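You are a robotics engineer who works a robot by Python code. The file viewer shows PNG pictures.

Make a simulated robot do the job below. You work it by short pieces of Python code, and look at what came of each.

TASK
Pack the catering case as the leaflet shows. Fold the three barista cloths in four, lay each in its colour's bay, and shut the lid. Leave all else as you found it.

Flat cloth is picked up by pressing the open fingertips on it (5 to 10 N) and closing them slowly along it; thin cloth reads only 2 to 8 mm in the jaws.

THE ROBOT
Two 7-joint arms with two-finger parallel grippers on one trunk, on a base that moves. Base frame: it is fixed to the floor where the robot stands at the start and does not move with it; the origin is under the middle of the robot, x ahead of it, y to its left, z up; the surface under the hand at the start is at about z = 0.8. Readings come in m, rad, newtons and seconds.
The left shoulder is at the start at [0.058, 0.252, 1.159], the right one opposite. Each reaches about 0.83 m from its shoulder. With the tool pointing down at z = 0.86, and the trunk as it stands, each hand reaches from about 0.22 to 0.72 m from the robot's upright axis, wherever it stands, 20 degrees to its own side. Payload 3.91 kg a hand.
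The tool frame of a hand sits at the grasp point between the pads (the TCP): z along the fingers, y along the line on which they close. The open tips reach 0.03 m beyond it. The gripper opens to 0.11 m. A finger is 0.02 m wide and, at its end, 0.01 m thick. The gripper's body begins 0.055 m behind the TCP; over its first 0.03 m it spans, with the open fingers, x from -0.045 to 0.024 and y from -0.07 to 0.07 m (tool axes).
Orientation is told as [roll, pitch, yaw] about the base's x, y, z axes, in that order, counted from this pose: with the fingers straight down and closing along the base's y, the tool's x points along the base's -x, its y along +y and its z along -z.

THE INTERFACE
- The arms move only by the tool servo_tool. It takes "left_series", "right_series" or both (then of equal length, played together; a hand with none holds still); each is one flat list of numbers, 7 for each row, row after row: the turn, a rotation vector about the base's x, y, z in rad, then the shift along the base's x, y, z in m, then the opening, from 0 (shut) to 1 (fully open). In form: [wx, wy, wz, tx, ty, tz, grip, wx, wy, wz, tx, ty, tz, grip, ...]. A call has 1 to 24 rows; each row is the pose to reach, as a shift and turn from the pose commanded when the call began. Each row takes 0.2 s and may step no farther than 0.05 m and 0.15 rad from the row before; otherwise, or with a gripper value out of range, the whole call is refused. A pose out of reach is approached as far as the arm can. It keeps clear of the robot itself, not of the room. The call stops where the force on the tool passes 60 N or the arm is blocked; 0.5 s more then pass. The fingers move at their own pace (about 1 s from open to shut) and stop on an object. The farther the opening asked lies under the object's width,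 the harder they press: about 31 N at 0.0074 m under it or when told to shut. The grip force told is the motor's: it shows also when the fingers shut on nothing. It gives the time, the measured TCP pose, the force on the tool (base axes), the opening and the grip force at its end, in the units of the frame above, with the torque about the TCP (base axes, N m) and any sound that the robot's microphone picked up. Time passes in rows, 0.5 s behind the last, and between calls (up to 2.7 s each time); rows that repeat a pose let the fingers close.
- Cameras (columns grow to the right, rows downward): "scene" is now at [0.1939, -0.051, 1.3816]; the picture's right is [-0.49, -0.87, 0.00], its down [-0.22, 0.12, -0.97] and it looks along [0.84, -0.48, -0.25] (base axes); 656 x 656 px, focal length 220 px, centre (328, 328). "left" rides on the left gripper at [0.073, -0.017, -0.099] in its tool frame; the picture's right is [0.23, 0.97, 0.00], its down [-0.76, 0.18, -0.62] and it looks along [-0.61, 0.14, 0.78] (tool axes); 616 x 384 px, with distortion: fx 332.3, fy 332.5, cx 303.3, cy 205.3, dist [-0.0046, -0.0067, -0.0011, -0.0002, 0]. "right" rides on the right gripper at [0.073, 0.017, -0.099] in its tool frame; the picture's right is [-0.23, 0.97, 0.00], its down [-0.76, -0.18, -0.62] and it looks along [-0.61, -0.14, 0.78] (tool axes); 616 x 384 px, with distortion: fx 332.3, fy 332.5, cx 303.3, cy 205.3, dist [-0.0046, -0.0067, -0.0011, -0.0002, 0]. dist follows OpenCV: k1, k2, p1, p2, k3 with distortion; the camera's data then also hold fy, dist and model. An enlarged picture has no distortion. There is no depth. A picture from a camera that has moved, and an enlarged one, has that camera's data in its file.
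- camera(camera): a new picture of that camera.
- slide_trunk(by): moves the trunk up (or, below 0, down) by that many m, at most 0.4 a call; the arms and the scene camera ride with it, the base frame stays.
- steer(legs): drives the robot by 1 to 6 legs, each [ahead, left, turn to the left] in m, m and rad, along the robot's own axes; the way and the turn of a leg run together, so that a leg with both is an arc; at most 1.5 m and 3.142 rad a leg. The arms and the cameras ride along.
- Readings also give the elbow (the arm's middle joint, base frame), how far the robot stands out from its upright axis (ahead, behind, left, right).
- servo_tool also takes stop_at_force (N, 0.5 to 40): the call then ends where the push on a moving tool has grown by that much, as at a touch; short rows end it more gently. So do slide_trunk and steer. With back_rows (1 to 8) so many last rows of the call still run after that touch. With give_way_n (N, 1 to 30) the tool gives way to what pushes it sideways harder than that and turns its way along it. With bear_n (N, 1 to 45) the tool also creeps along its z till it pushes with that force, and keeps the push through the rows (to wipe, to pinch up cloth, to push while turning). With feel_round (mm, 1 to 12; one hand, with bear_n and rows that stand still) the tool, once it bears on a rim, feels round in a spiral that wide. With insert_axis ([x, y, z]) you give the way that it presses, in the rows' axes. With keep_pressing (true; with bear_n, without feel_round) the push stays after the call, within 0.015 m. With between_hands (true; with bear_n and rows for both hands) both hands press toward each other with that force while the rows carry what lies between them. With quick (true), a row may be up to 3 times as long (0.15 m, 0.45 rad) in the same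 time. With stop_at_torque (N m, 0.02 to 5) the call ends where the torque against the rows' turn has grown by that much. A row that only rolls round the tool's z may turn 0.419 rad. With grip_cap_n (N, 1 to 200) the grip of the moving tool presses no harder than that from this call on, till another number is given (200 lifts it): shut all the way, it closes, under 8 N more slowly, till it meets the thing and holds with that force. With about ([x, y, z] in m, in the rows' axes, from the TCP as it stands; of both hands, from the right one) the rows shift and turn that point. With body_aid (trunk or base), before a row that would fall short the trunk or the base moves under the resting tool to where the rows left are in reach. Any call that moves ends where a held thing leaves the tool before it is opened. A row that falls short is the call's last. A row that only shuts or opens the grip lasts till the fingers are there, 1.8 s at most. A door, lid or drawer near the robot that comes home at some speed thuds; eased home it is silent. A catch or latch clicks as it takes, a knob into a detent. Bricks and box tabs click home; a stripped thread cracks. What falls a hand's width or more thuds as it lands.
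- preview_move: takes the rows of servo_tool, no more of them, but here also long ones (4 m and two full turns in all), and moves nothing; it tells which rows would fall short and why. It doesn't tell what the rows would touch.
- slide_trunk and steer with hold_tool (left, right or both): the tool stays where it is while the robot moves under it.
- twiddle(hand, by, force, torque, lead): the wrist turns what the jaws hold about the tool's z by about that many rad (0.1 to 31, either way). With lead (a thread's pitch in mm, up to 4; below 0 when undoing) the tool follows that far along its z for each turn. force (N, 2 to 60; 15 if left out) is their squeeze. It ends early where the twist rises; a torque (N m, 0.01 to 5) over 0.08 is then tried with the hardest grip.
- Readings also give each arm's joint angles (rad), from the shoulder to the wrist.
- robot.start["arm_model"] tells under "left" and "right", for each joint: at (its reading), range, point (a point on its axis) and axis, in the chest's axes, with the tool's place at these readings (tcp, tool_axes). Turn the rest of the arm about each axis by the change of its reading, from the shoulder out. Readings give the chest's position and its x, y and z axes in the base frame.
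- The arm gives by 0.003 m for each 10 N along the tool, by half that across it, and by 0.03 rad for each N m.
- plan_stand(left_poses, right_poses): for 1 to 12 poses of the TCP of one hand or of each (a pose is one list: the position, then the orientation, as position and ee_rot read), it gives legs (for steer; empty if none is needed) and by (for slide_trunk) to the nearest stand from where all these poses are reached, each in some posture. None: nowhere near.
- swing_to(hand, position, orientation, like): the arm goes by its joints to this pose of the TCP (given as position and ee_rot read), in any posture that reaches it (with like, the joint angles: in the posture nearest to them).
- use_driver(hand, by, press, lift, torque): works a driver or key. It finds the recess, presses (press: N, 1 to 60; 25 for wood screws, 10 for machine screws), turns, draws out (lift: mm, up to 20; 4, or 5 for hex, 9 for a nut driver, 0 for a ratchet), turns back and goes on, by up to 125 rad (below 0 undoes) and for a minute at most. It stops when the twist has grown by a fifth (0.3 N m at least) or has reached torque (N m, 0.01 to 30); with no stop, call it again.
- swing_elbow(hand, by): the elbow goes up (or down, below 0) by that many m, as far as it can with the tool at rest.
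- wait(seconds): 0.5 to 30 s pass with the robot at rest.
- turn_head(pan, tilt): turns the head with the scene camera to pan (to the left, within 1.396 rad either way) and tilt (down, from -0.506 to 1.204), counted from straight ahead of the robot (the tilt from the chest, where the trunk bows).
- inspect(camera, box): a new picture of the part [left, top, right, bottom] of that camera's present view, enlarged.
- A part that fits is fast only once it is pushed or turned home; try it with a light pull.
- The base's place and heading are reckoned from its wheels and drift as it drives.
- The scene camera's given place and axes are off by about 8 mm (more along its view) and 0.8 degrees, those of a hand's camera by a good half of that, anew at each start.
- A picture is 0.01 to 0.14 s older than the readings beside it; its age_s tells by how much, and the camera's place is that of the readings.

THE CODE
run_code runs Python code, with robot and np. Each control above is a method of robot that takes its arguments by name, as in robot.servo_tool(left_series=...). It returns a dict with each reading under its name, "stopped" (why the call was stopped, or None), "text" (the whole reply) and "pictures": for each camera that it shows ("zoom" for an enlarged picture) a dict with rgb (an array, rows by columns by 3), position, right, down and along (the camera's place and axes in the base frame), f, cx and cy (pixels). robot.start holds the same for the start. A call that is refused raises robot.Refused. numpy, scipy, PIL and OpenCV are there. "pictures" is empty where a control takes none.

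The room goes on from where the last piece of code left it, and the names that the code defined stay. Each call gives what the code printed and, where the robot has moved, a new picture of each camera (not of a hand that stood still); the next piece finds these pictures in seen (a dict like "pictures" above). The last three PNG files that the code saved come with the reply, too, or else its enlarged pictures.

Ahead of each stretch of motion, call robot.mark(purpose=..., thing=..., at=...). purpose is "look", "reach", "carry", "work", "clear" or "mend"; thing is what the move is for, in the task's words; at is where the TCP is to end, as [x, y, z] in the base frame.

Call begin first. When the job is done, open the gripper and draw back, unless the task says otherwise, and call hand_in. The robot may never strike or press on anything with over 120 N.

Request:
begin()

```text
The code runs in /workdir/runs/start0.
time: 0.0
left_position: [0.2987, -0.0392, 1.2582]
left_ee_rot: [-0.003, -0.001, 0.001]
left_wrist_force: [0.1, 0.5, -0.3]
left_ft_torque: [-0.04, -0.03, 0.01]
left_grip_width: 0.1097
left_grip_force: 0.1
left_joint angles: [2.538, 0.066, -1.19, 1.67, -0.967, 1.873, -1.335]
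left_elbow: [0.3399, 0.2492, 1.3394]
right_position: [0.4106, -0.4337, 1.1668]
right_ee_rot: [0.0, -0.001, 0.0]
right_wrist_force: [-0.2, -0.4, -0.7]
right_ft_torque: [-0.04, 0.04, -0.02]
right_grip_width: 0.1099
right_grip_force: 0.0
right_joint angles: [0.194, 2.051, 0.494, 1.815, 2.079, -1.658, 0.442]
right_elbow: [0.1208, -0.541, 1.3161]
trunk travel left (down, up): [-0.421, 0.094]
robot x, y, heading: [0.0012, 0.0017, -0.002]
stands out: [0.459, 0.282, 0.319, 0.618]
chest position: [0.0398, 0.0001, 1.1661]
chest axes: [[0.9092, 0.0, -0.4164], [0.0, 1.0, 0.0], [0.4164, 0.0, 0.9092]]
head pan, tilt: [-0.515, 0.255]
at 0 s; pictures: scene, right, left
```

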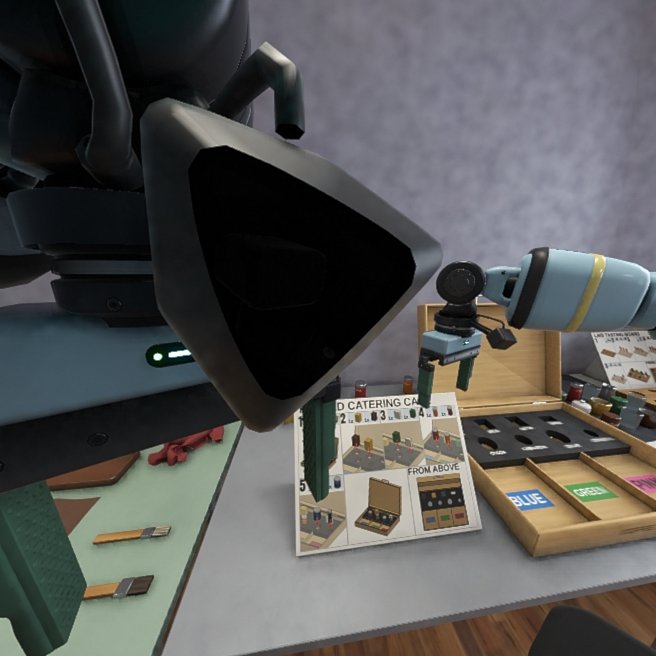

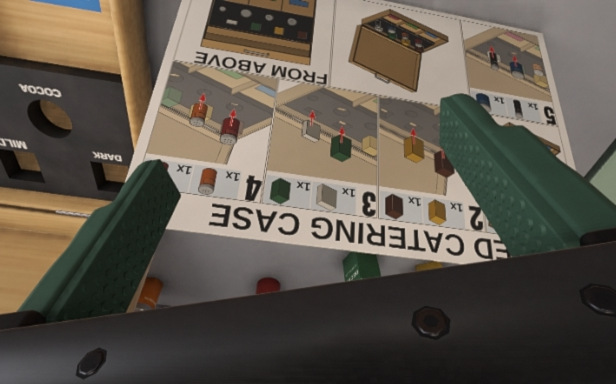

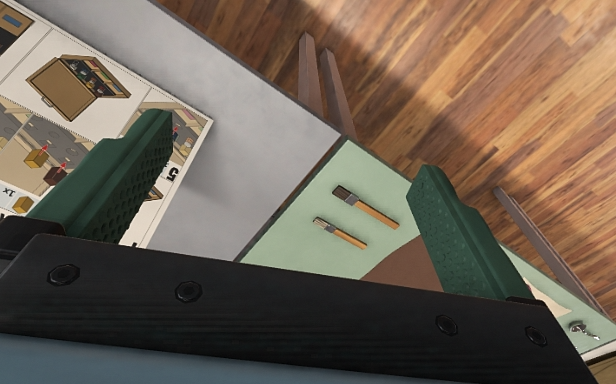

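```python
import json
print(robot.start.keys())
print(robot.start['text'] if 'text' in robot.start else '')
print(robot.start['arm_model'])
for k,v in robot.start['pictures'].items():
    print(k,{a:b for a,b in v.items() if a!='rgb'})
r=robot.inspect(camera='scene',box=[285,385,495,565])
r=robot.inspect(camera='scene',box=[440,330,656,570])
r=robot.inspect(camera='right',box=[140,0,580,270])
```

```text
dict_keys(['stopped', 'text', 'time', 'left_position', 'left_ee_rot', 'left_wrist_force', 'left_ft_torque', 'left_grip_width', 'left_grip_force', 'left_joint angles', 'left_elbow', 'right_position', 'right_ee_rot', 'right_wrist_force', 'right_ft_torque', 'right_grip_width', 'right_grip_force', 'right_joint angles', 'right_elbow', 'trunk travel left (down, up)', 'robot x, y, heading', 'stands out', 'chest position', 'chest axes', 'head pan, tilt', 'pictures', 'arm_model'])
time: 0.0
left_position: [0.2987, -0.0392, 1.2582]
left_ee_rot: [-0.003, -0.001, 0.001]
left_wrist_force: [0.1, 0.5, -0.3]
left_ft_torque: [-0.04, -0.03, 0.01]
left_grip_width: 0.1097
left_grip_force: 0.1
left_joint angles: [2.538, 0.066, -1.19, 1.67, -0.967, 1.873, -1.335]
left_elbow: [0.3399, 0.2492, 1.3394]
right_position: [0.4106, -0.4337, 1.1668]
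right_ee_rot: [0.0, -0.001, 0.0]
right_wrist_force: [-0.2, -0.4, -0.7]
right_ft_torque: [-0.04, 0.04, -0.02]
right_grip_width: 0.1099
right_grip_force: 0.0
right_joint angles: [0.194, 2.051, 0.494, 1.815, 2.079, -1.658, 0.442]
right_elbow: [0.1208, -0.541, 1.3161]
trunk travel left (down, up): [-0.421, 0.094]
robot x, y, heading: [0.0012, 0.0017, -0.002]
stands out: [0.459, 0.282, 0.319, 0.618]
chest position: [0.0398, 0.0001, 1.1661]
chest axes: [[0.9092, 0.0, -0.4164], [0.0, 1.0, 0.0], [0.4164, 0.0, 0.9092]]
head pan, tilt: [-0.515, 0.255]
{'left': {'at': [2.53753, 0.06702, -1.18962, 1.66993, -0.96639, 1.87344, -1.33605], 'range': [[-1.15192, 2.96706], [-0.40143, 2.56563], [-2.56563, 2.56563], [0.03491, 2.51327], [-2.86234, 2.86234], [-2.00713, 2.00713], [-3.00197, 3.00197]], 'point': [[0.02, 0.182, 0.0], [0.02, 0.252, 0.0], [0.0766, 0.2587, 0.082], [0.2005, 0.2465, 0.2812], [0.1846, 0.1545, 0.3242], [0.1165, -0.0394, 0.3617], [0.1395, -0.0395, 0.3117]], 'axis': [[0.0, -1.0, 0.0], [-0.8231, 0.0, 0.5679], [-0.5667, -0.0669, -0.8212], [0.7781, -0.3712, -0.5067], [0.3257, 0.9282, -0.1798], [0.8841, -0.2316, 0.4059], [-0.417, 0.0014, 0.9089]], 'slides': [False, False, False, False, False, False, False], 'tcp': [0.1957, -0.0397, 0.189], 'tool_axes': [[-0.9089, -0.0011, -0.417], [-0.0004, 1.0, -0.0017], [0.417, -0.0014, -0.9089]]}, 'right': {'at': [0.19356, 2.05059, 0.49323, 1.81479, 2.07799, -1.65824, 0.44209], 'range': [[-1.15192, 2.96706], [-0.40143, 2.56563], [-2.56563, 2.56563], [0.03491, 2.51327], [-2.86234, 2.86234], [-2.00713, 2.00713], [-3.00197, 3.00197]], 'point': [[0.02, -0.182, 0.0], [0.02, -0.252, 0.0], [0.0111, -0.3406, 0.0452], [0.014, -0.5407, 0.1682], [0.0939, -0.523, 0.2303], [0.2572, -0.4339, 0.3254], [0.2802, -0.4339, 0.2754]], 'axis': [[0.0, -1.0, 0.0],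 [-0.9813, 0.0, -0.1924], [-0.0888, -0.8871, 0.4529], [-0.615, 0.4065, 0.6757], [0.7818, 0.4264, 0.455], [0.3889, -0.9038, 0.1788], [0.4173, -0.0002, -0.9088]], 'slides': [False, False, False, False, False, False, False], 'tcp': [0.3365, -0.434, 0.1527], 'tool_axes': [[-0.9088, -0.0001, -0.4173], [-0.0001, 1.0, -0.0002], [0.4173, -0.0002, -0.9088]]}}
scene {'position': array([ 0.1939, -0.051 ,  1.3816]), 'right': array([-0.4928, -0.8701,  0.    ]), 'down': array([-0.219 ,  0.1241, -0.9678]), 'along': array([ 0.8421, -0.477 , -0.2517]), 'f': 219.9, 'cx': 328.0, 'cy': 328.0, 'age_s': 0.032}
right {'position': array([ 0.3349, -0.4172,  1.2654]), 'right': array([ 0.2278,  0.9737, -0.0014]), 'down': array([ 0.7594, -0.1768,  0.6261]), 'along': array([ 0.6094, -0.1437, -0.7797]), 'f': 332.3, 'cx': 303.3, 'cy': 205.3, 'fy': 332.5, 'dist': array([-0.0046, -0.0067, -0.0011, -0.0002,  0.    ]), 'model': 'radial', 'age_s': 0.044}
left {'position': array([ 0.2227, -0.0562,  1.3557]), 'right': array([-0.2276,  0.9738, -0.0034]), 'down': array([0.7614, 0.1801, 0.6227]), 'along': array([ 0.607 ,  0.1391, -0.7824]), 'f': 332.3, 'cx': 303.3, 'cy': 205.3, 'fy': 332.5, 'dist': array([-0.0046, -0.0067, -0.0011, -0.0002,  0.    ]), 'model': 'radial', 'age_s': 0.023}
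at 0 s; pictures: 002_zoom.png, 003_zoom.png, 004_zoom.png
```

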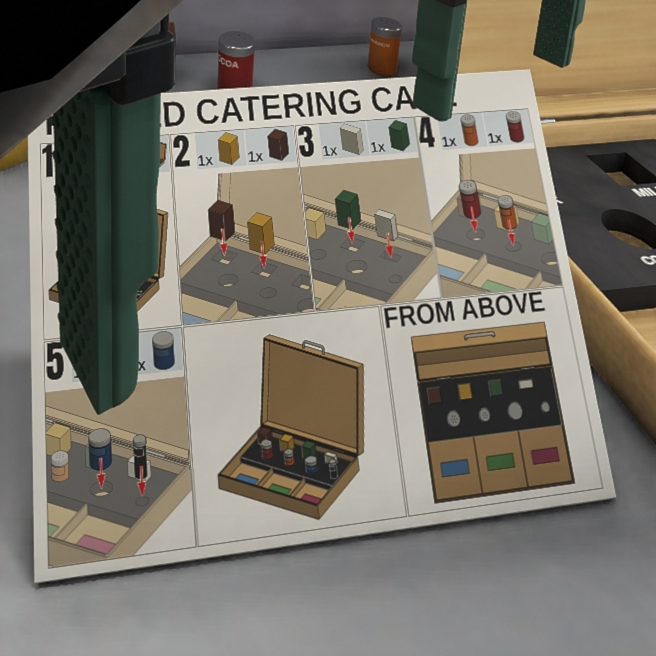

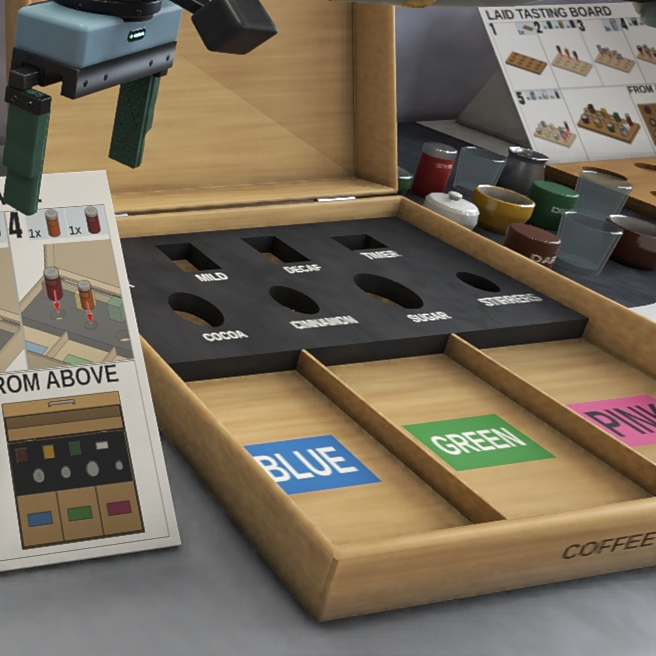

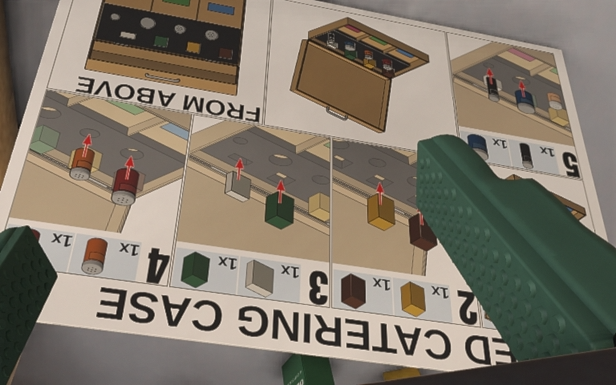

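```python
from PIL import Image
robot.mark(purpose='look',thing='catering case and the things to pack',at=[0.41,-0.43,1.17])
r=robot.turn_head(pan=-1.25,tilt=0.35)
print(r['text'])
```

```text
time: 1.0
left_position: [0.2987, -0.0391, 1.2583]
left_ee_rot: [-0.003, -0.001, 0.001]
left_wrist_force: [0.0, 0.3, 0.2]
left_ft_torque: [0.06, 0.01, 0.02]
left_grip_width: 0.1097
left_grip_force: 0.0
left_joint angles: [2.538, 0.066, -1.19, 1.67, -0.967, 1.873, -1.335]
left_elbow: [0.3405, 0.2443, 1.3389]
right_position: [0.4106, -0.4337, 1.1668]
right_ee_rot: [0.0, -0.001, 0.0]
right_wrist_force: [0.1, -1.4, -0.5]
right_ft_torque: [0.01, -0.01, 0.0]
right_grip_width: 0.1099
right_grip_force: 0.1
right_joint angles: [0.194, 2.051, 0.494, 1.815, 2.079, -1.658, 0.442]
right_elbow: [0.1208, -0.541, 1.3161]
trunk travel left (down, up): [-0.421, 0.094]
robot x, y, heading: [0.0012, 0.0017, -0.002]
stands out: [0.459, 0.282, 0.319, 0.618]
chest position: [0.0398, 0.0001, 1.1661]
chest axes: [[0.9092, 0.0, -0.4164], [0.0, 1.0, 0.0], [0.4164, 0.0, 0.9092]]
head pan, tilt: [-0.545, 0.258]
cut short: leg 1
at 1 s; pictures: scene
```

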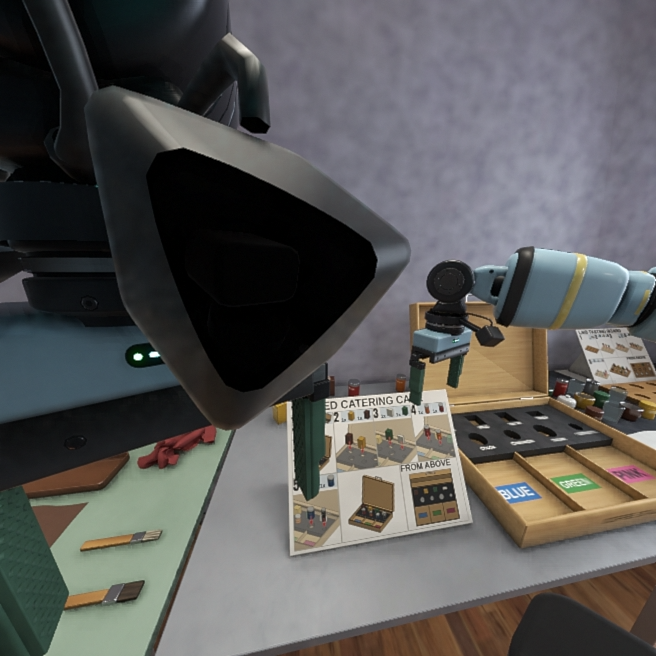

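```python
from scipy.spatial.transform import Rotation as Rot
import cv2
R0=np.diag([-1.,1,-1])
def rpy2R(r): return Rot.from_euler('xyz',r).as_matrix()@R0
def R2rpy(R): return Rot.from_matrix(R@R0.T).as_euler('xyz')
def ray(p,u,v):
    fx=p['f']; fy=p.get('fy',fx)
    x=(u-p['cx'])/fx; y=(v-p['cy'])/fy
    if p.get('dist') is not None and np.any(np.array(p['dist'])!=0):
        K=np.array([[fx,0,p['cx']],[0,fy,p['cy']],[0,0,1]])
        x,y=cv2.undistortPoints(np.array([[[u,v]]],float),K,np.array(p['dist'],float))[0,0]
    d=x*np.array(p['right'])+y*np.array(p['down'])+np.array(p['along'])
    return np.array(p['position']),d/np.linalg.norm(d)
def onz(p,u,v,z):
    o,d=ray(p,u,v); return o+d*(z-o[2])/d[2]
def proj(p,X):
    d=np.array(X,float)-np.array(p['position'])
    x=d@np.array(p['right'])/(d@np.array(p['along'])); y=d@np.array(p['down'])/(d@np.array(p['along']))
    if p.get('dist') is not None:
        k1,k2,p1,p2,k3=p['dist']; r2=x*x+y*y; k=1+k1*r2+k2*r2*r2+k3*r2**3
        x,y=x*k+2*p1*x*y+p2*(r2+2*x*x), y*k+p1*(r2+2*y*y)+2*p2*x*y
    return np.array([p['cx']+p['f']*x,p['cy']+p.get('fy',p['f'])*y])
def tri(obs):
    A=np.zeros((3,3));b=np.zeros(3)
    for p,u,v in obs:
        o,d=ray(p,u,v);M=np.eye(3)-np.outer(d,d);A+=M;b+=M@o
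    X=np.linalg.solve(A,b)
    return X,[np.round(proj(p,X)-[u,v],1) for p,u,v in obs]
np.set_printoptions(precision=4,suppress=True,linewidth=150)
S0=robot.start['pictures']['scene'];RR0=robot.start['pictures']['right'];L0=robot.start['pictures']['left']
for n,(u,v) in dict(tableedgeA=(250,656),tableedgeB=(656,583),tableleft=(160,656),tableleftback=(243,425),leafL=(296,556),leafR=(482,530),caseFL=(536,557),brush=(110,590),back=(380,386)).items():
    print(n,onz(S0,u,v,0.8))
print(onz(L0,343,137,0.8))
print(tri([(S0,296,556),(L0,10,10)]))
```

```text
tableedgeA [ 0.4307 -0.0453  0.8   ]
tableedgeB [ 0.1317 -0.7414  0.8   ]
tableleft [0.4999 0.0769 0.8   ]
tableleftback [ 0.9961 -0.1246  0.8   ]
leafL [ 0.5121 -0.1537  0.8   ]
leafR [ 0.3447 -0.5468  0.8   ]
caseFL [ 0.2622 -0.5916  0.8   ]
brush [0.6368 0.1699 0.8   ]
back [ 0.96   -0.7967  0.8   ]
[0.4811 0.0771 0.8   ]
(array([ 0.2205, -0.0601,  1.3447]), [array([  0.2, -52.1]), array([ 140.2, -246. ])])
at 1 s; pictures: none, as the robot has not moved
```

```python
from scipy.spatial.transform import Slerp
ST={'r':r}
def upd(r):
    ST['r']=r; return r
def pose(h):
    r=ST['r']; return np.array(r[h+'_position'],float),rpy2R(r[h+'_ee_rot'])
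def gripw(h): return ST['r'][h+'_grip_width']
GR={'left':1.0,'right':1.0}
def short(r,hs=('left','right')):
    s=''
    for h in hs:
        s+=f"{h}: p={np.round(r[h+'_position'],4)} rpy={np.round(r[h+'_ee_rot'],3)} F={r[h+'_wrist_force']} T={r[h+'_ft_torque']} w={r[h+'_grip_width']} gf={r[h+'_grip_force']} q={r[h+'_joint angles']} el={r[h+'_elbow']}\n"
    known=('time','left_','right_','trunk travel','robot x','stands out','chest','head pan')
    extra=[l for l in r['text'].split('\n') if not l.startswith(known)]
    print(s+f"t={r['time']} base={r['robot x, y, heading']} chest={r['chest position']} trunk={r['trunk travel left (down, up)']} stopped={r['stopped']}",*extra,sep='\n  ')
def path(p0,Ra,g0,wps,step=0.045,rstep=0.13,blend=0.05):
    """wps: list of (pos,R or None,grip or None). gives dense samples resampled into rows (absolute)"""
    P=[np.array(p0,float)];Rs=[Ra];G=[g0]
    for w in wps:
        P.append(np.array(w[0],float) if w[0] is not None else P[-1]); Rs.append(w[1] if len(w)>1 and w[1] is not None else Rs[-1]); G.append(w[2] if len(w)>2 and w[2] is not None else G[-1])
    n=len(P)
    cost=[max(np.linalg.norm(P[i+1]-P[i])/step,Rot.from_matrix(Rs[i+1]@Rs[i].T).magnitude()/rstep,1e-3) for i in range(n-1)]
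    T=np.concatenate([[0],np.cumsum(cost)])
    return P,Rs,G,T
def sample(P,Rs,G,T,N,blend=0.7):
    sl=Slerp(T,Rot.from_matrix(np.array(Rs)));P=np.array(P)
    out=[]
    for k in range(1,N+1):
        t=T[-1]*k/N
        b=min(blend,t,T[-1]-t)
        ts=np.clip(t+np.linspace(-b,b,9),0,T[-1])
        p=np.array([np.interp(ts,T,P[:,j]).mean() for j in range(3)])
        out.append((p,sl([min(t,T[-1])]).as_matrix()[0],float(np.interp(t,T,G))))
    return out
def torows(p0,Ra,samples):
    rows=[]
    for p,R,g in samples:
        rows+=list(Rot.from_matrix(R@Ra.T).as_rotvec())+list(p-p0)+[min(1,max(0,g))]
    return [float(x) for x in rows]
def plan(moves,step=0.045,rstep=0.13,blend=0.7,minrows=1,hold=0):
    ps={h:path(*pose(h),GR[h],w,step,rstep) for h,w in moves.items()}
    N=max(minrows,max(int(np.ceil(v[3][-1]-1e-6)) for v in ps.values()))
    S={h:sample(*v,N,blend) for h,v in ps.items()}
    for h in S: S[h]+=[S[h][-1]]*hold
    return S
def preview(moves,**k):
    S=plan(moves,**k)
    kw={}
    for h,s in S.items():
        if len(s)>24:
            idx=np.linspace(0,len(s)-1,24).round().astype(int); s=[s[i] for i in idx]
        kw[h+'_series']=torows(*pose(h),s)
    t=robot.preview_move(**kw)['text']; print(len(next(iter(S.values()))),'rows:',t); return t
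def go(moves,step=0.045,rstep=0.13,blend=0.7,minrows=1,hold=0,quiet=False,**k):
    S=plan(moves,step,rstep,blend,minrows,hold)
    N=len(next(iter(S.values())));i=0
    base={h:pose(h) for h in S}
    while i<N:
        m=min(24,N-i)
        r=upd(robot.servo_tool(**{h+'_series':torows(*base[h],s[i:i+m]) for h,s in S.items()},**k))
        for h,s in S.items(): GR[h]=s[i+m-1][2]; base[h]=(s[i+m-1][0],s[i+m-1][1])
        i+=m
        if r['stopped']: break
    if not quiet: short(r,list(S))
    return r
def Y(a): return rpy2R([0,0,a])
preview({'left':[([0.30,0.10,1.22],Y(0)),([0.27,0.27,1.12],Y(0))]})
```

```text
8 rows: left hand would fall short: row 2, 3, 4, 5, 6, 7, 8 (row 2: the arm would meet the robot's body; short by 0.041 m and 0.0 rad; another posture of the arm reaches the last pose; with body_aid the robot looks for a place from which the rows are in reach)
at 1 s; pictures: scene
```

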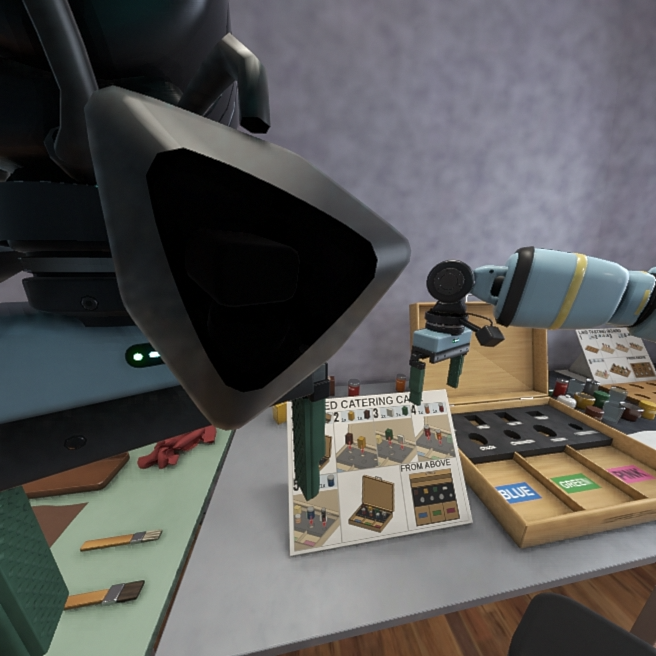

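```python
preview({'left':[([0.38,0.0,1.23],Y(0)),([0.40,0.15,1.18],Y(0)),([0.36,0.27,1.12],Y(0))]})
preview({'left':[([0.40,0.25,1.13],Y(0))]})
preview({'left':[([0.35,-0.02,1.22],Y(0)),([0.38,0.25,1.13],Y(0))]})
```

```text
9 rows: every row is in reach
8 rows: every row is in reach
8 rows: every row is in reach
at 1 s; pictures: scene
```

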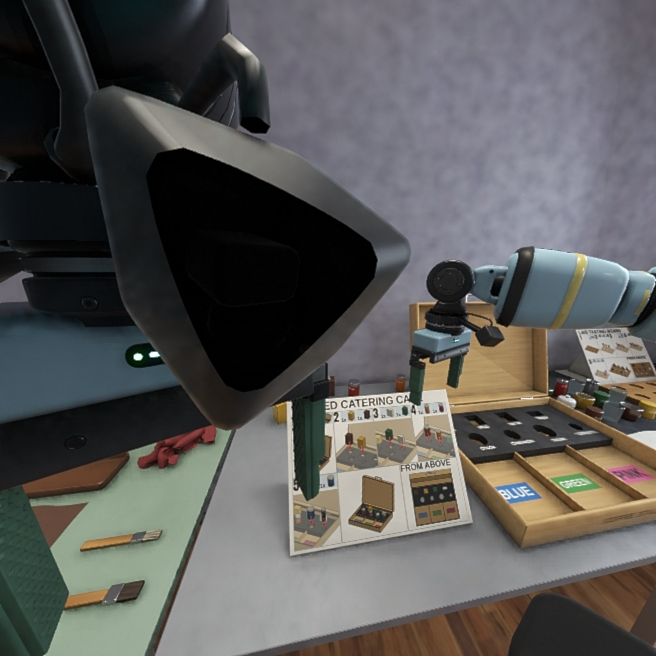

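```python
robot.mark(purpose='look',thing='catering case and the things to pack',at=[0.40,0.25,1.13])
go({'left':[([0.40,0.25,1.13],Y(0))]})
S1=robot.camera(camera='scene')['pictures']['scene']
Image.fromarray(S1['rgb']).save('s1.png')
r=robot.inspect(camera='scene',box=[270,370,490,570])
Z1=r['pictures']['zoom'];Image.fromarray(Z1['rgb']).save('z1.png')
r=upd(robot.turn_head(pan=-1.25,tilt=0.35))
short(r)
```

```text
left: p=[0.3975 0.2508 1.1283] rpy=[-0.003 -0.001  0.001] F=[-0.5, 0.3, 0.2] T=[0.02, 0.03, 0.03] w=0.1097 gf=0.2 q=[2.33, 0.979, -1.454, 2.089, -1.203, 1.812, -1.974] el=[0.2541, 0.5133, 1.2347]
t=3.2 base=[0.0012, 0.0016, -0.002] chest=[0.0396, -0.0007, 1.1696] trunk=[-0.421, 0.094] stopped=None
  left joints allow a turn about the tool's z of: [1.047, -5.061]
left: p=[0.3973 0.2509 1.1284] rpy=[-0.003 -0.001  0.001] F=[0.3, 0.0, 0.1] T=[0.02, -0.02, -0.03] w=0.1097 gf=0.1 q=[2.33, 0.977, -1.454, 2.089, -1.203, 1.812, -1.972] el=[0.2541, 0.5133, 1.2347]
right: p=[ 0.408  -0.4338  1.1655] rpy=[ 0.    -0.001  0.   ] F=[-0.1, 0.4, 0.9] T=[-0.01, -0.02, 0.06] w=0.1099 gf=0.1 q=[0.185, 2.049, 0.49, 1.817, 2.075, -1.651, 0.443] el=[0.1206, -0.541, 1.3154]
t=4.7 base=[0.0012, 0.0017, -0.002] chest=[0.0387, -0.0003, 1.17] trunk=[-0.421, 0.094] stopped=None
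at 5 s; pictures: scene, left, s1.png, z1.png
```

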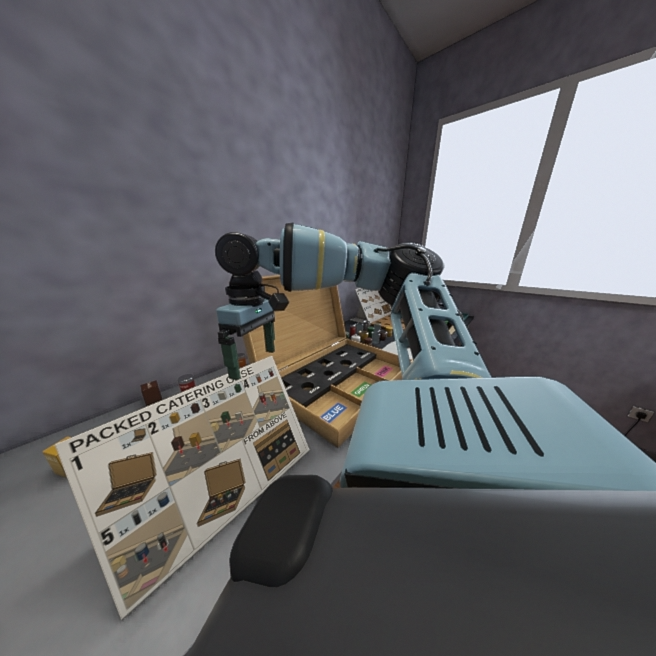

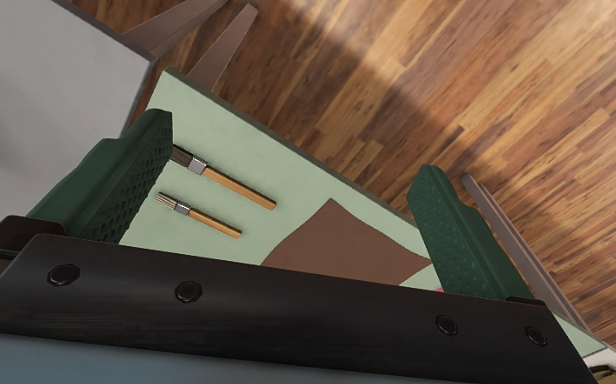

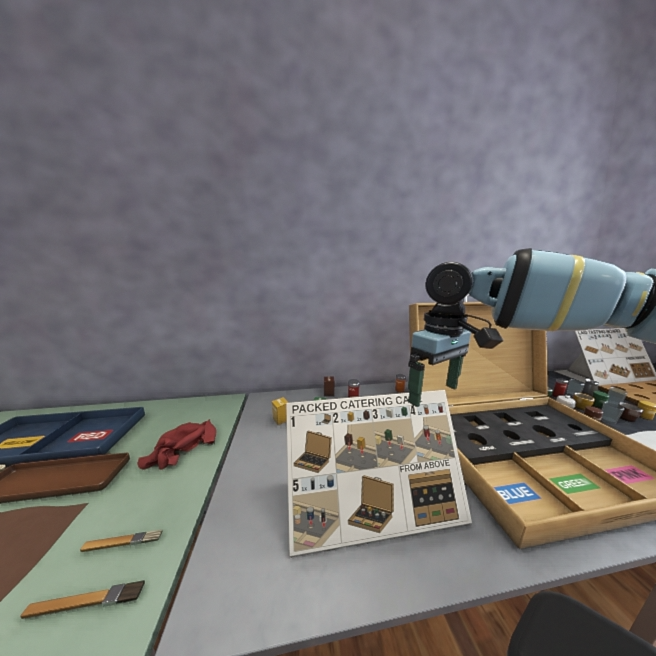

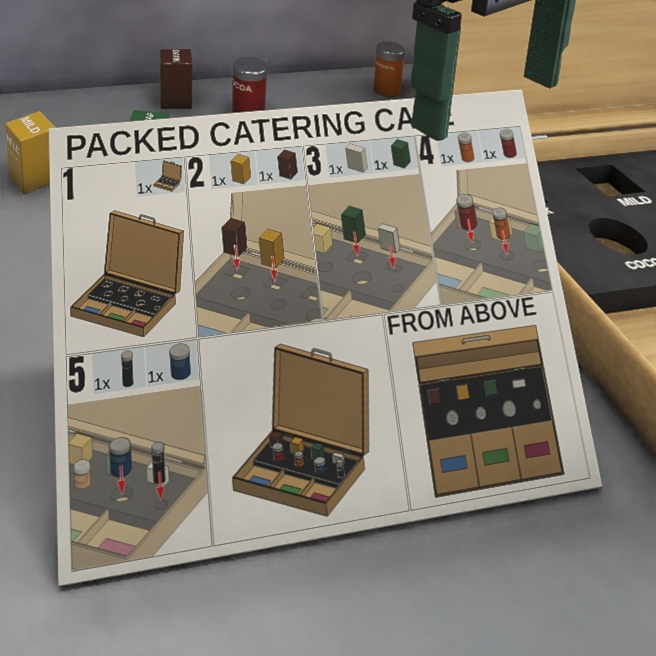

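```python
S2=seen['scene']
r=robot.inspect(camera='scene',box=[330,270,490,430])
Image.fromarray(r['pictures']['zoom']['rgb']).save('a.png')
robot.mark(purpose='look',thing='barista cloths',at=[0.40,0.25,1.13])
r=upd(robot.turn_head(pan=0.35,tilt=0.35))
S3=robot.camera(camera='scene')['pictures']['scene']
```

```text
at 7 s; pictures: scene, a.png
```

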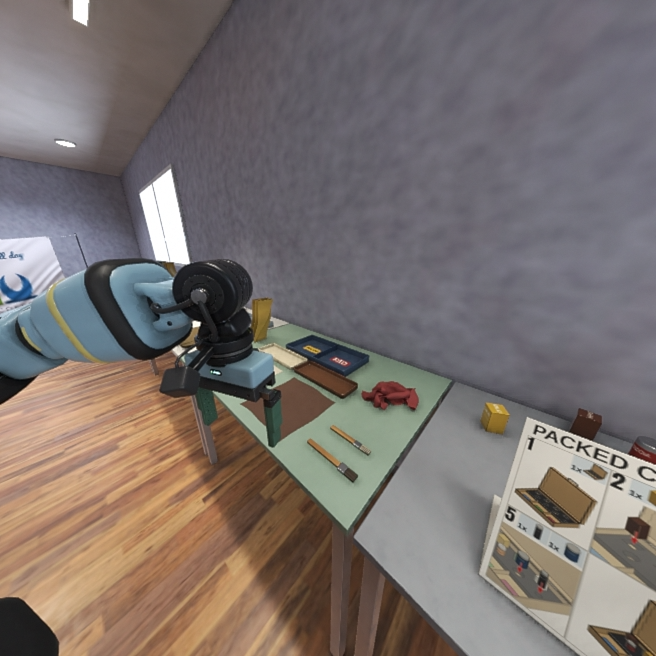

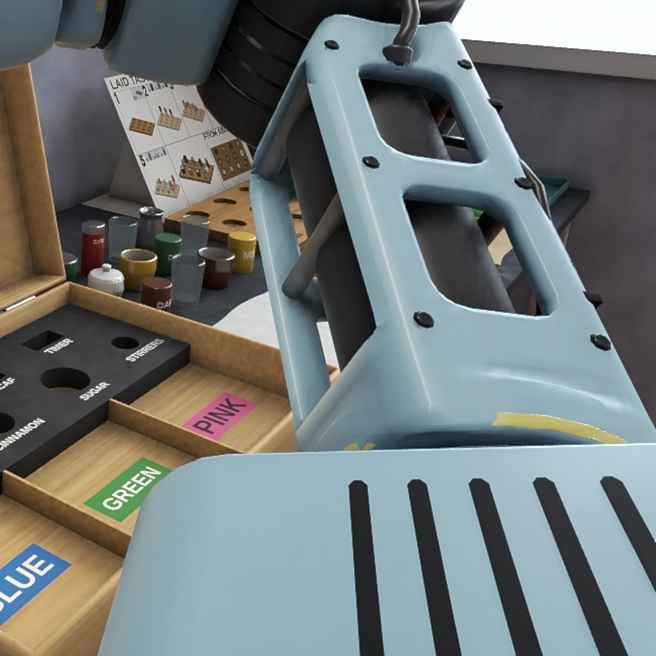

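```python
def zoom(cam,box,name=None):
    z=robot.inspect(camera=cam,box=[int(b) for b in box])['pictures']['zoom']
    if name: Image.fromarray(z['rgb']).save(name+'.png')
    return z
a=zoom('scene',[130,240,330,440],'a')
b=zoom('left',[400,150,616,384],'b')
c=zoom('scene',[0,180,220,400],'c')
```

```text
at 7 s; pictures: a.png, b.png, c.png
```

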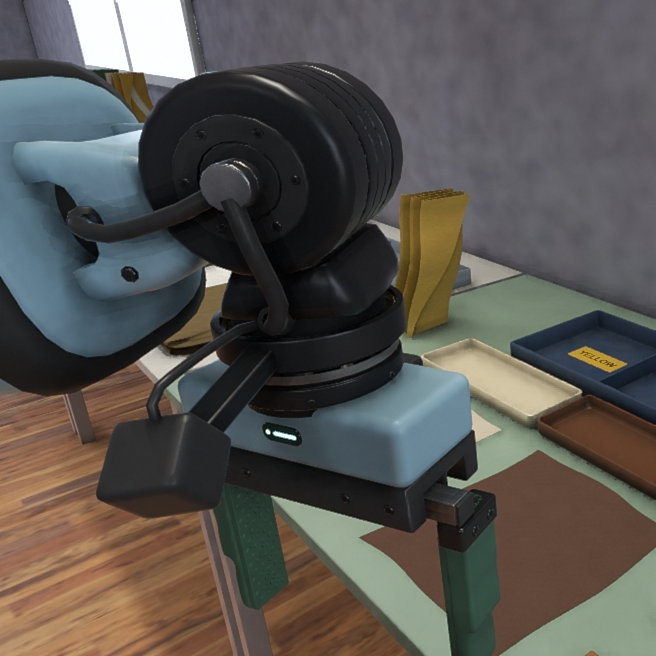

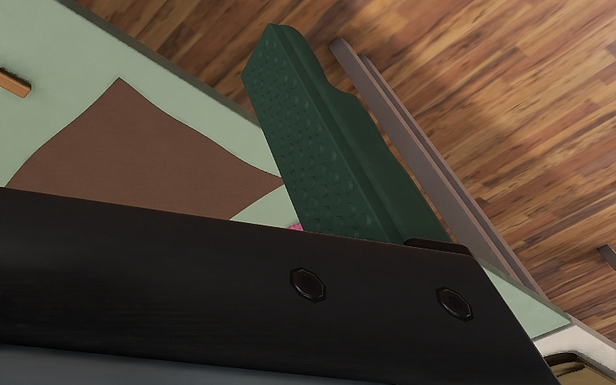

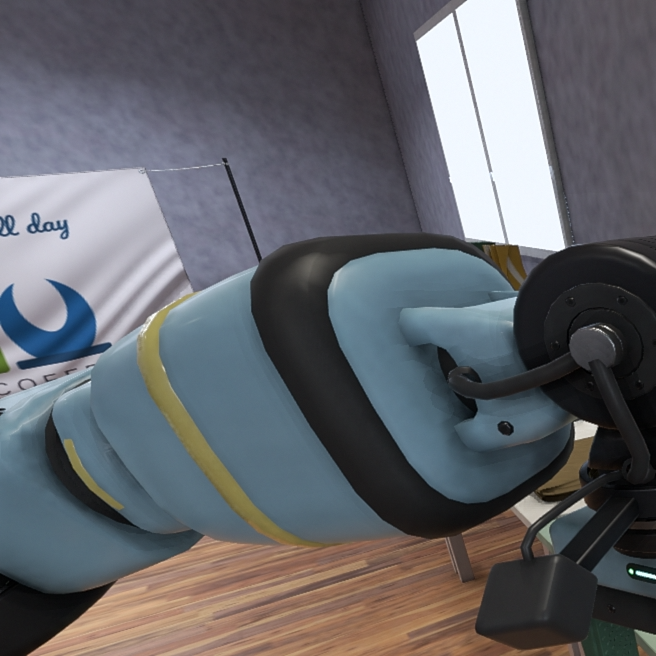

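```python
for n,(u,v) in dict(e1=(232,656),e2=(656,554),l1=(157,656),l2=(246,394),back=(400,382),leafL=(290,556),leafR=(472,522),caseFL=(523,548)).items():
    print(n,onz(S1,u,v,0.8))
for n,(u,v) in dict(corner=(355,538),e=(470,656),back=(453,382),gcorner=(346,530),mild=(498,433)).items():
    print(n,onz(S3,u,v,0.8))
for n,(u,v) in dict(mild=(30,193),dark=(177,107),cinn=(388,96)).items():
    print(n,onz(Z1,u,v,0.8))
print({k:v for k,v in Z1.items() if k!='rgb'})
# leaflet corners
print('leaf bottom-left',tri([(S1,290,556),(S3,479,574),(S2,121,617)]))
print('leaf top-left',tri([(S1,286,403),(S3,527,418),(S2,55,444)]))
print('leaf top-right',tri([(Z1,522,90),(RR0,110,222),(S2,272,356)]))
print('leaf 4',tri([(Z1,441,145),(RR0,253,186)]))
print('leaf FROM F',tri([(Z1,390,325),(RR0,325,78)]))
```

```text
e1 [ 0.4415 -0.0302  0.8   ]
e2 [ 0.1114 -0.8209  0.8   ]
l1 [0.5023 0.0702 0.8   ]
l2 [ 1.213  -0.2067  0.8   ]
back [ 0.906 -0.941  0.8  ]
leafL [ 0.5116 -0.1545  0.8   ]
leafR [ 0.3465 -0.5516  0.8   ]
caseFL [ 0.2622 -0.5923  0.8   ]
corner [0.4844 0.0785 0.8   ]
e [ 0.4039 -0.1166  0.8   ]
back [ 1.1969 -0.2067  0.8   ]
gcorner [0.4914 0.1001 0.8   ]
mild [ 0.919  -0.2994  0.8   ]
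mild [ 0.9152 -0.2743  0.8   ]
dark [ 0.9885 -0.5451  0.8   ]
cinn [ 0.8352 -0.861   0.8   ]
{'position': array([ 0.1912, -0.0543,  1.384 ]), 'right': array([-0.5184, -0.8552, -0.0003]), 'down': array([-0.2183,  0.1327, -0.9668]), 'along': array([ 0.8268, -0.5011, -0.2555]), 'f': 655.8, 'cx': 172.9, 'cy': -95.4, 'age_s': 0.019}
leaf bottom-left (array([ 0.5166, -0.1564,  0.7935]), [array([ 0.1, -1. ]), array([ 0.8, -1.2]), array([0.1, 3.3])])
leaf top-left (array([ 0.6665, -0.2189,  1.057 ]), [array([ 0.5, -0. ]), array([ 0.3, -1.5]), array([-0.2,  2. ])])
leaf top-right (array([ 0.4808, -0.6087,  1.0658]), [array([5.9, 1.8]), array([6.9, 7.2]), array([0.9, 0.5])])
leaf 4 (array([ 0.4789, -0.491 ,  1.0506]), [array([3.6, 3.5]), array([1.8, 4.2])])
leaf FROM F (array([ 0.4524, -0.4193,  0.9276]), [array([7.9, 6.8]), array([3.3, 6.3])])
at 7 s; pictures: none, as the robot has not moved
```

```python
TH=-0.385
U=np.array([np.cos(TH),np.sin(TH),0]);V=np.array([-np.sin(TH),np.cos(TH),0]);Zz=np.array([0,0,1.])
def T(u,v,z): return u*U+v*V+z*Zz
def toT(p): return np.array([p@U,p@V,p[2]])
for nm,p in dict(mild=T(0.98,0.08,0.86),dark=T(1.13,-0.134,0.86),cinn=T(1.11,-0.484,0.86)).items():
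    for h in ('left','right'):
        for pit in (0,-0.6):
            q=robot.plan_stand(**{h+'_poses':[[*map(float,p),0,pit,TH]]})
            print(nm,h,pit,{k:v for k,v in q.items() if k not in('pictures','stopped')})
```

```text
mild left 0 {'text': 'legs: [[0.3, -0.3, 0.0], [0.0, 0.0, -0.524]]\nby: 0.0', 'legs': [[0.3, -0.3, 0.0], [0.0, 0.0, -0.524]], 'by': 0.0}
mild left -0.6 {'text': 'legs: [[0.225, -0.225, 0.0], [0.0, 0.0, -0.524]]\nby: 0.0', 'legs': [[0.225, -0.225, 0.0], [0.0, 0.0, -0.524]], 'by': 0.0}
mild right 0 {'text': 'legs: [[0.225, -0.15, 0.0], [0.0, 0.0, 0.524]]\nby: 0.0', 'legs': [[0.225, -0.15, 0.0], [0.0, 0.0, 0.524]], 'by': 0.0}
mild right -0.6 {'text': 'legs: [[0.15, 0.0, 0.0], [0.0, 0.0, 0.524]]\nby: -0.1', 'legs': [[0.15, 0.0, 0.0], [0.0, 0.0, 0.524]], 'by': -0.1}
dark left 0 {'text': 'legs: [[0.225, -0.375, 0.0], [0.0, 0.0, -1.047]]\nby: 0.0', 'legs': [[0.225, -0.375, 0.0], [0.0, 0.0, -1.047]], 'by': 0.0}
dark left -0.6 {'text': 'legs: [[0.225, -0.375, 0.0], [0.0, 0.0, -1.047]]\nby: 0.0', 'legs': [[0.225, -0.375, 0.0], [0.0, 0.0, -1.047]], 'by': 0.0}
dark right 0 {'text': 'legs: [[0.225, -0.3, 0.0], [0.0, 0.0, 0.524]]\nby: 0.0', 'legs': [[0.225, -0.3, 0.0], [0.0, 0.0, 0.524]], 'by': 0.0}
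dark right -0.6 {'text': 'legs: [[0.225, -0.3, 0.0], [0.0, 0.0, 0.524]]\nby: 0.0', 'legs': [[0.225, -0.3, 0.0], [0.0, 0.0, 0.524]], 'by': 0.0}
cinn left 0 {'text': 'legs: [[0.075, -0.525, 0.0], [0.0, 0.0, -1.571]]\nby: 0.0', 'legs': [[0.075, -0.525, 0.0], [0.0, 0.0, -1.571]], 'by': 0.0}
cinn left -0.6 {'text': 'legs: [[0.15, -0.525, 0.0], [0.0, 0.0, -1.047]]\nby: 0.0', 'legs': [[0.15, -0.525, 0.0], [0.0, 0.0, -1.047]], 'by': 0.0}
cinn right 0 {'text': 'legs: [[0.225, -0.375, 0.0], [0.0, 0.0, 0.262]]\nby: 0.0', 'legs': [[0.225, -0.375, 0.0], [0.0, 0.0, 0.262]], 'by': 0.0}
cinn right -0.6 {'text': 'legs: [[0.3, -0.3, 0.0]]\nby: 0.0', 'legs': [[0.3, -0.3, 0.0]], 'by': 0.0}
at 7 s; pictures: scene
```

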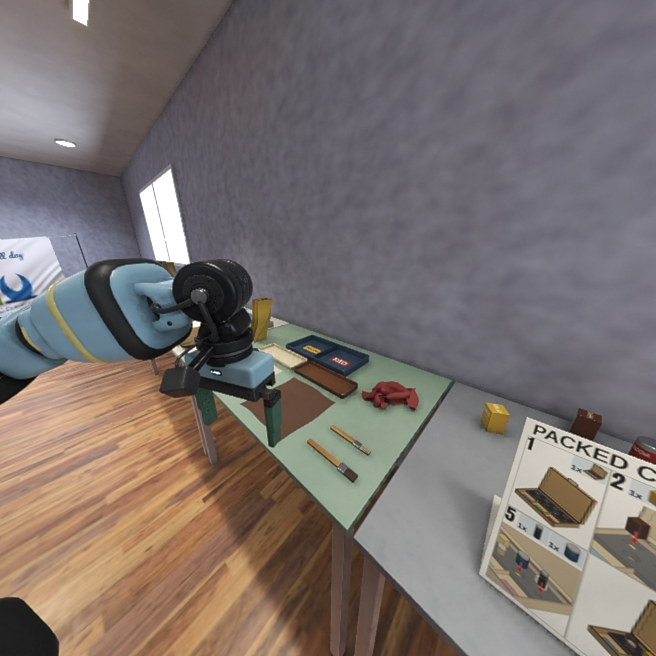

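```python
robot.mark(purpose='reach',thing='boxes behind the leaflet',at=[0.50,0.06,1.13])
r=upd(robot.steer(legs=[[0.04,-0.01,-0.385]]))
short(r)
S4=robot.camera(camera='scene')['pictures']['scene'];Image.fromarray(S4['rgb']).save('s4.png')
a=zoom('scene',[130,240,330,440],'a')
robot.mark(purpose='look',thing='room between the base and the table',at=[0.50,0.06,1.13])
r=upd(robot.turn_head(pan=0.0,tilt=0.95))
```

```text
left: p=[0.5016 0.0604 1.1292] rpy=[-0.002  0.    -0.392] F=[0.0, 0.0, 0.2] T=[0.0, 0.0, 0.02] w=0.1097 gf=0.1 q=[2.33, 0.977, -1.454, 2.089, -1.203, 1.812, -1.972] el=[0.4719, 0.357, 1.2338]
right: p=[ 0.2497 -0.5756  1.1659] rpy=[ 0.001 -0.003 -0.395] F=[0.2, -0.4, 0.9] T=[0.03, -0.06, -0.05] w=0.1099 gf=0.0 q=[0.185, 2.049, 0.49, 1.817, 2.075, -1.651, 0.443] el=[-0.0576, -0.5657, 1.3148]
t=8.7 base=[0.0379, -0.0135, -0.391] chest=[0.0748, -0.0329, 1.171] trunk=[-0.423, 0.091] stopped=None
at 10 s; pictures: scene, right, left, s4.png, a.png
```

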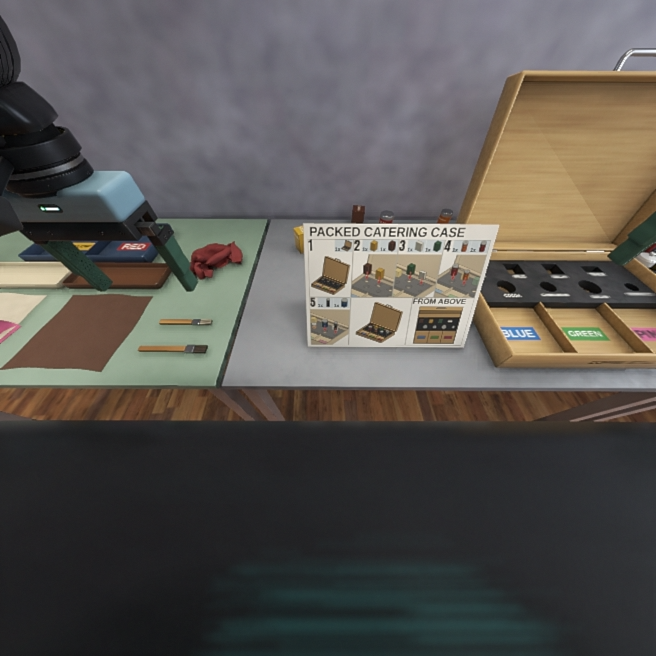

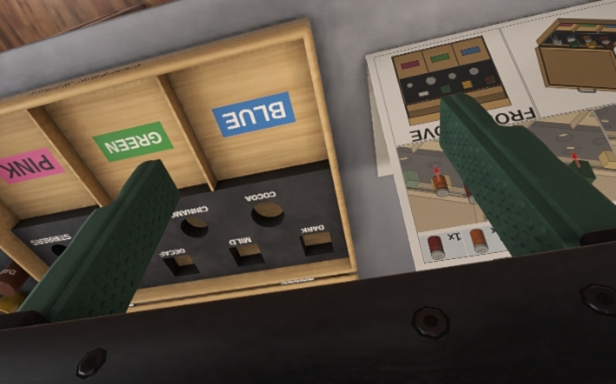

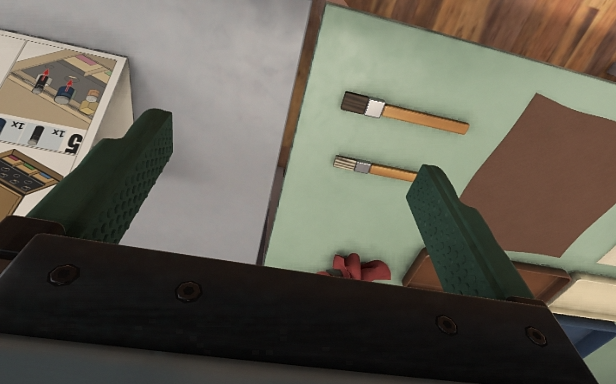

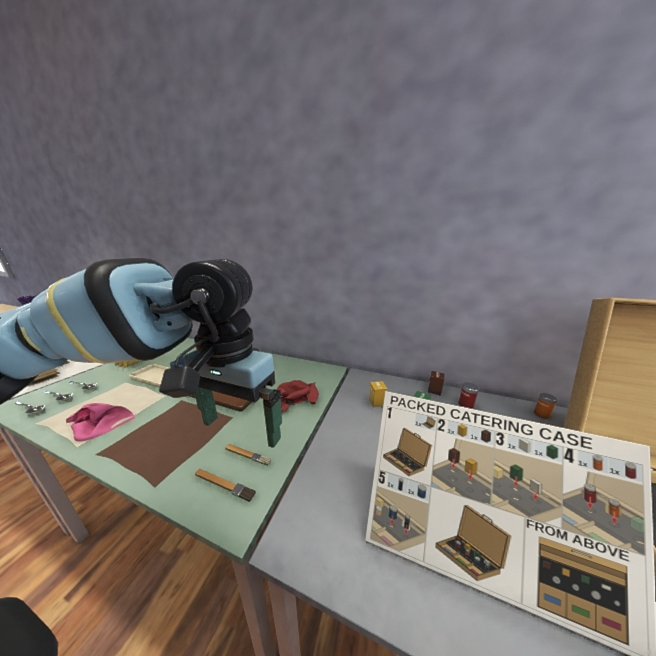

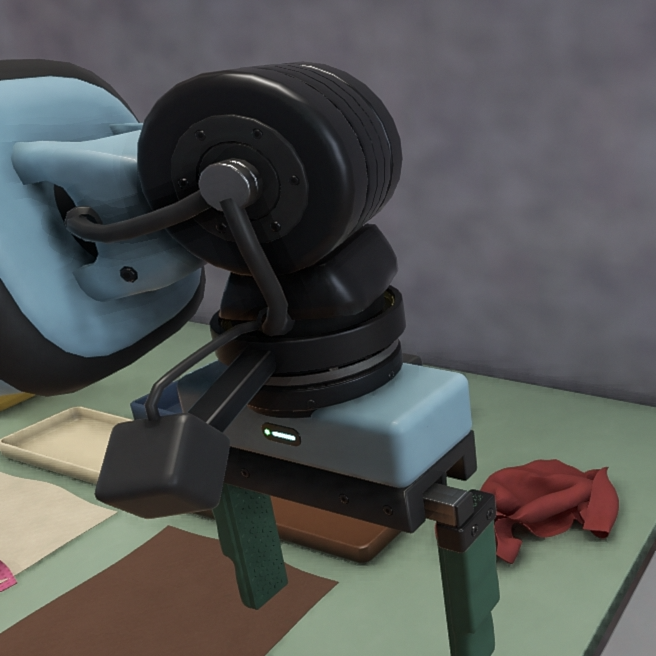

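```python
S5=seen['scene'];R5=seen['right'];L5=seen['left']
print({k:v for k,v in S5.items() if k!='rgb'})
Image.fromarray(S4['rgb'][360:470,10:170]).resize((960,660),Image.BICUBIC).save('a.png')
Z5=zoom('scene',[460,220,656,390],'b')
Z5r=zoom('right',[0,0,400,320],'c')
```

```text
{'position': array([ 0.206 , -0.0877,  1.3185]), 'right': array([-0.3844, -0.9232,  0.    ]), 'down': array([-0.7496,  0.3121, -0.5836]), 'along': array([ 0.5388, -0.2243, -0.812 ]), 'f': 219.9, 'cx': 328.0, 'cy': 328.0, 'age_s': 0.028}
at 10 s; pictures: a.png, b.png, c.png
```

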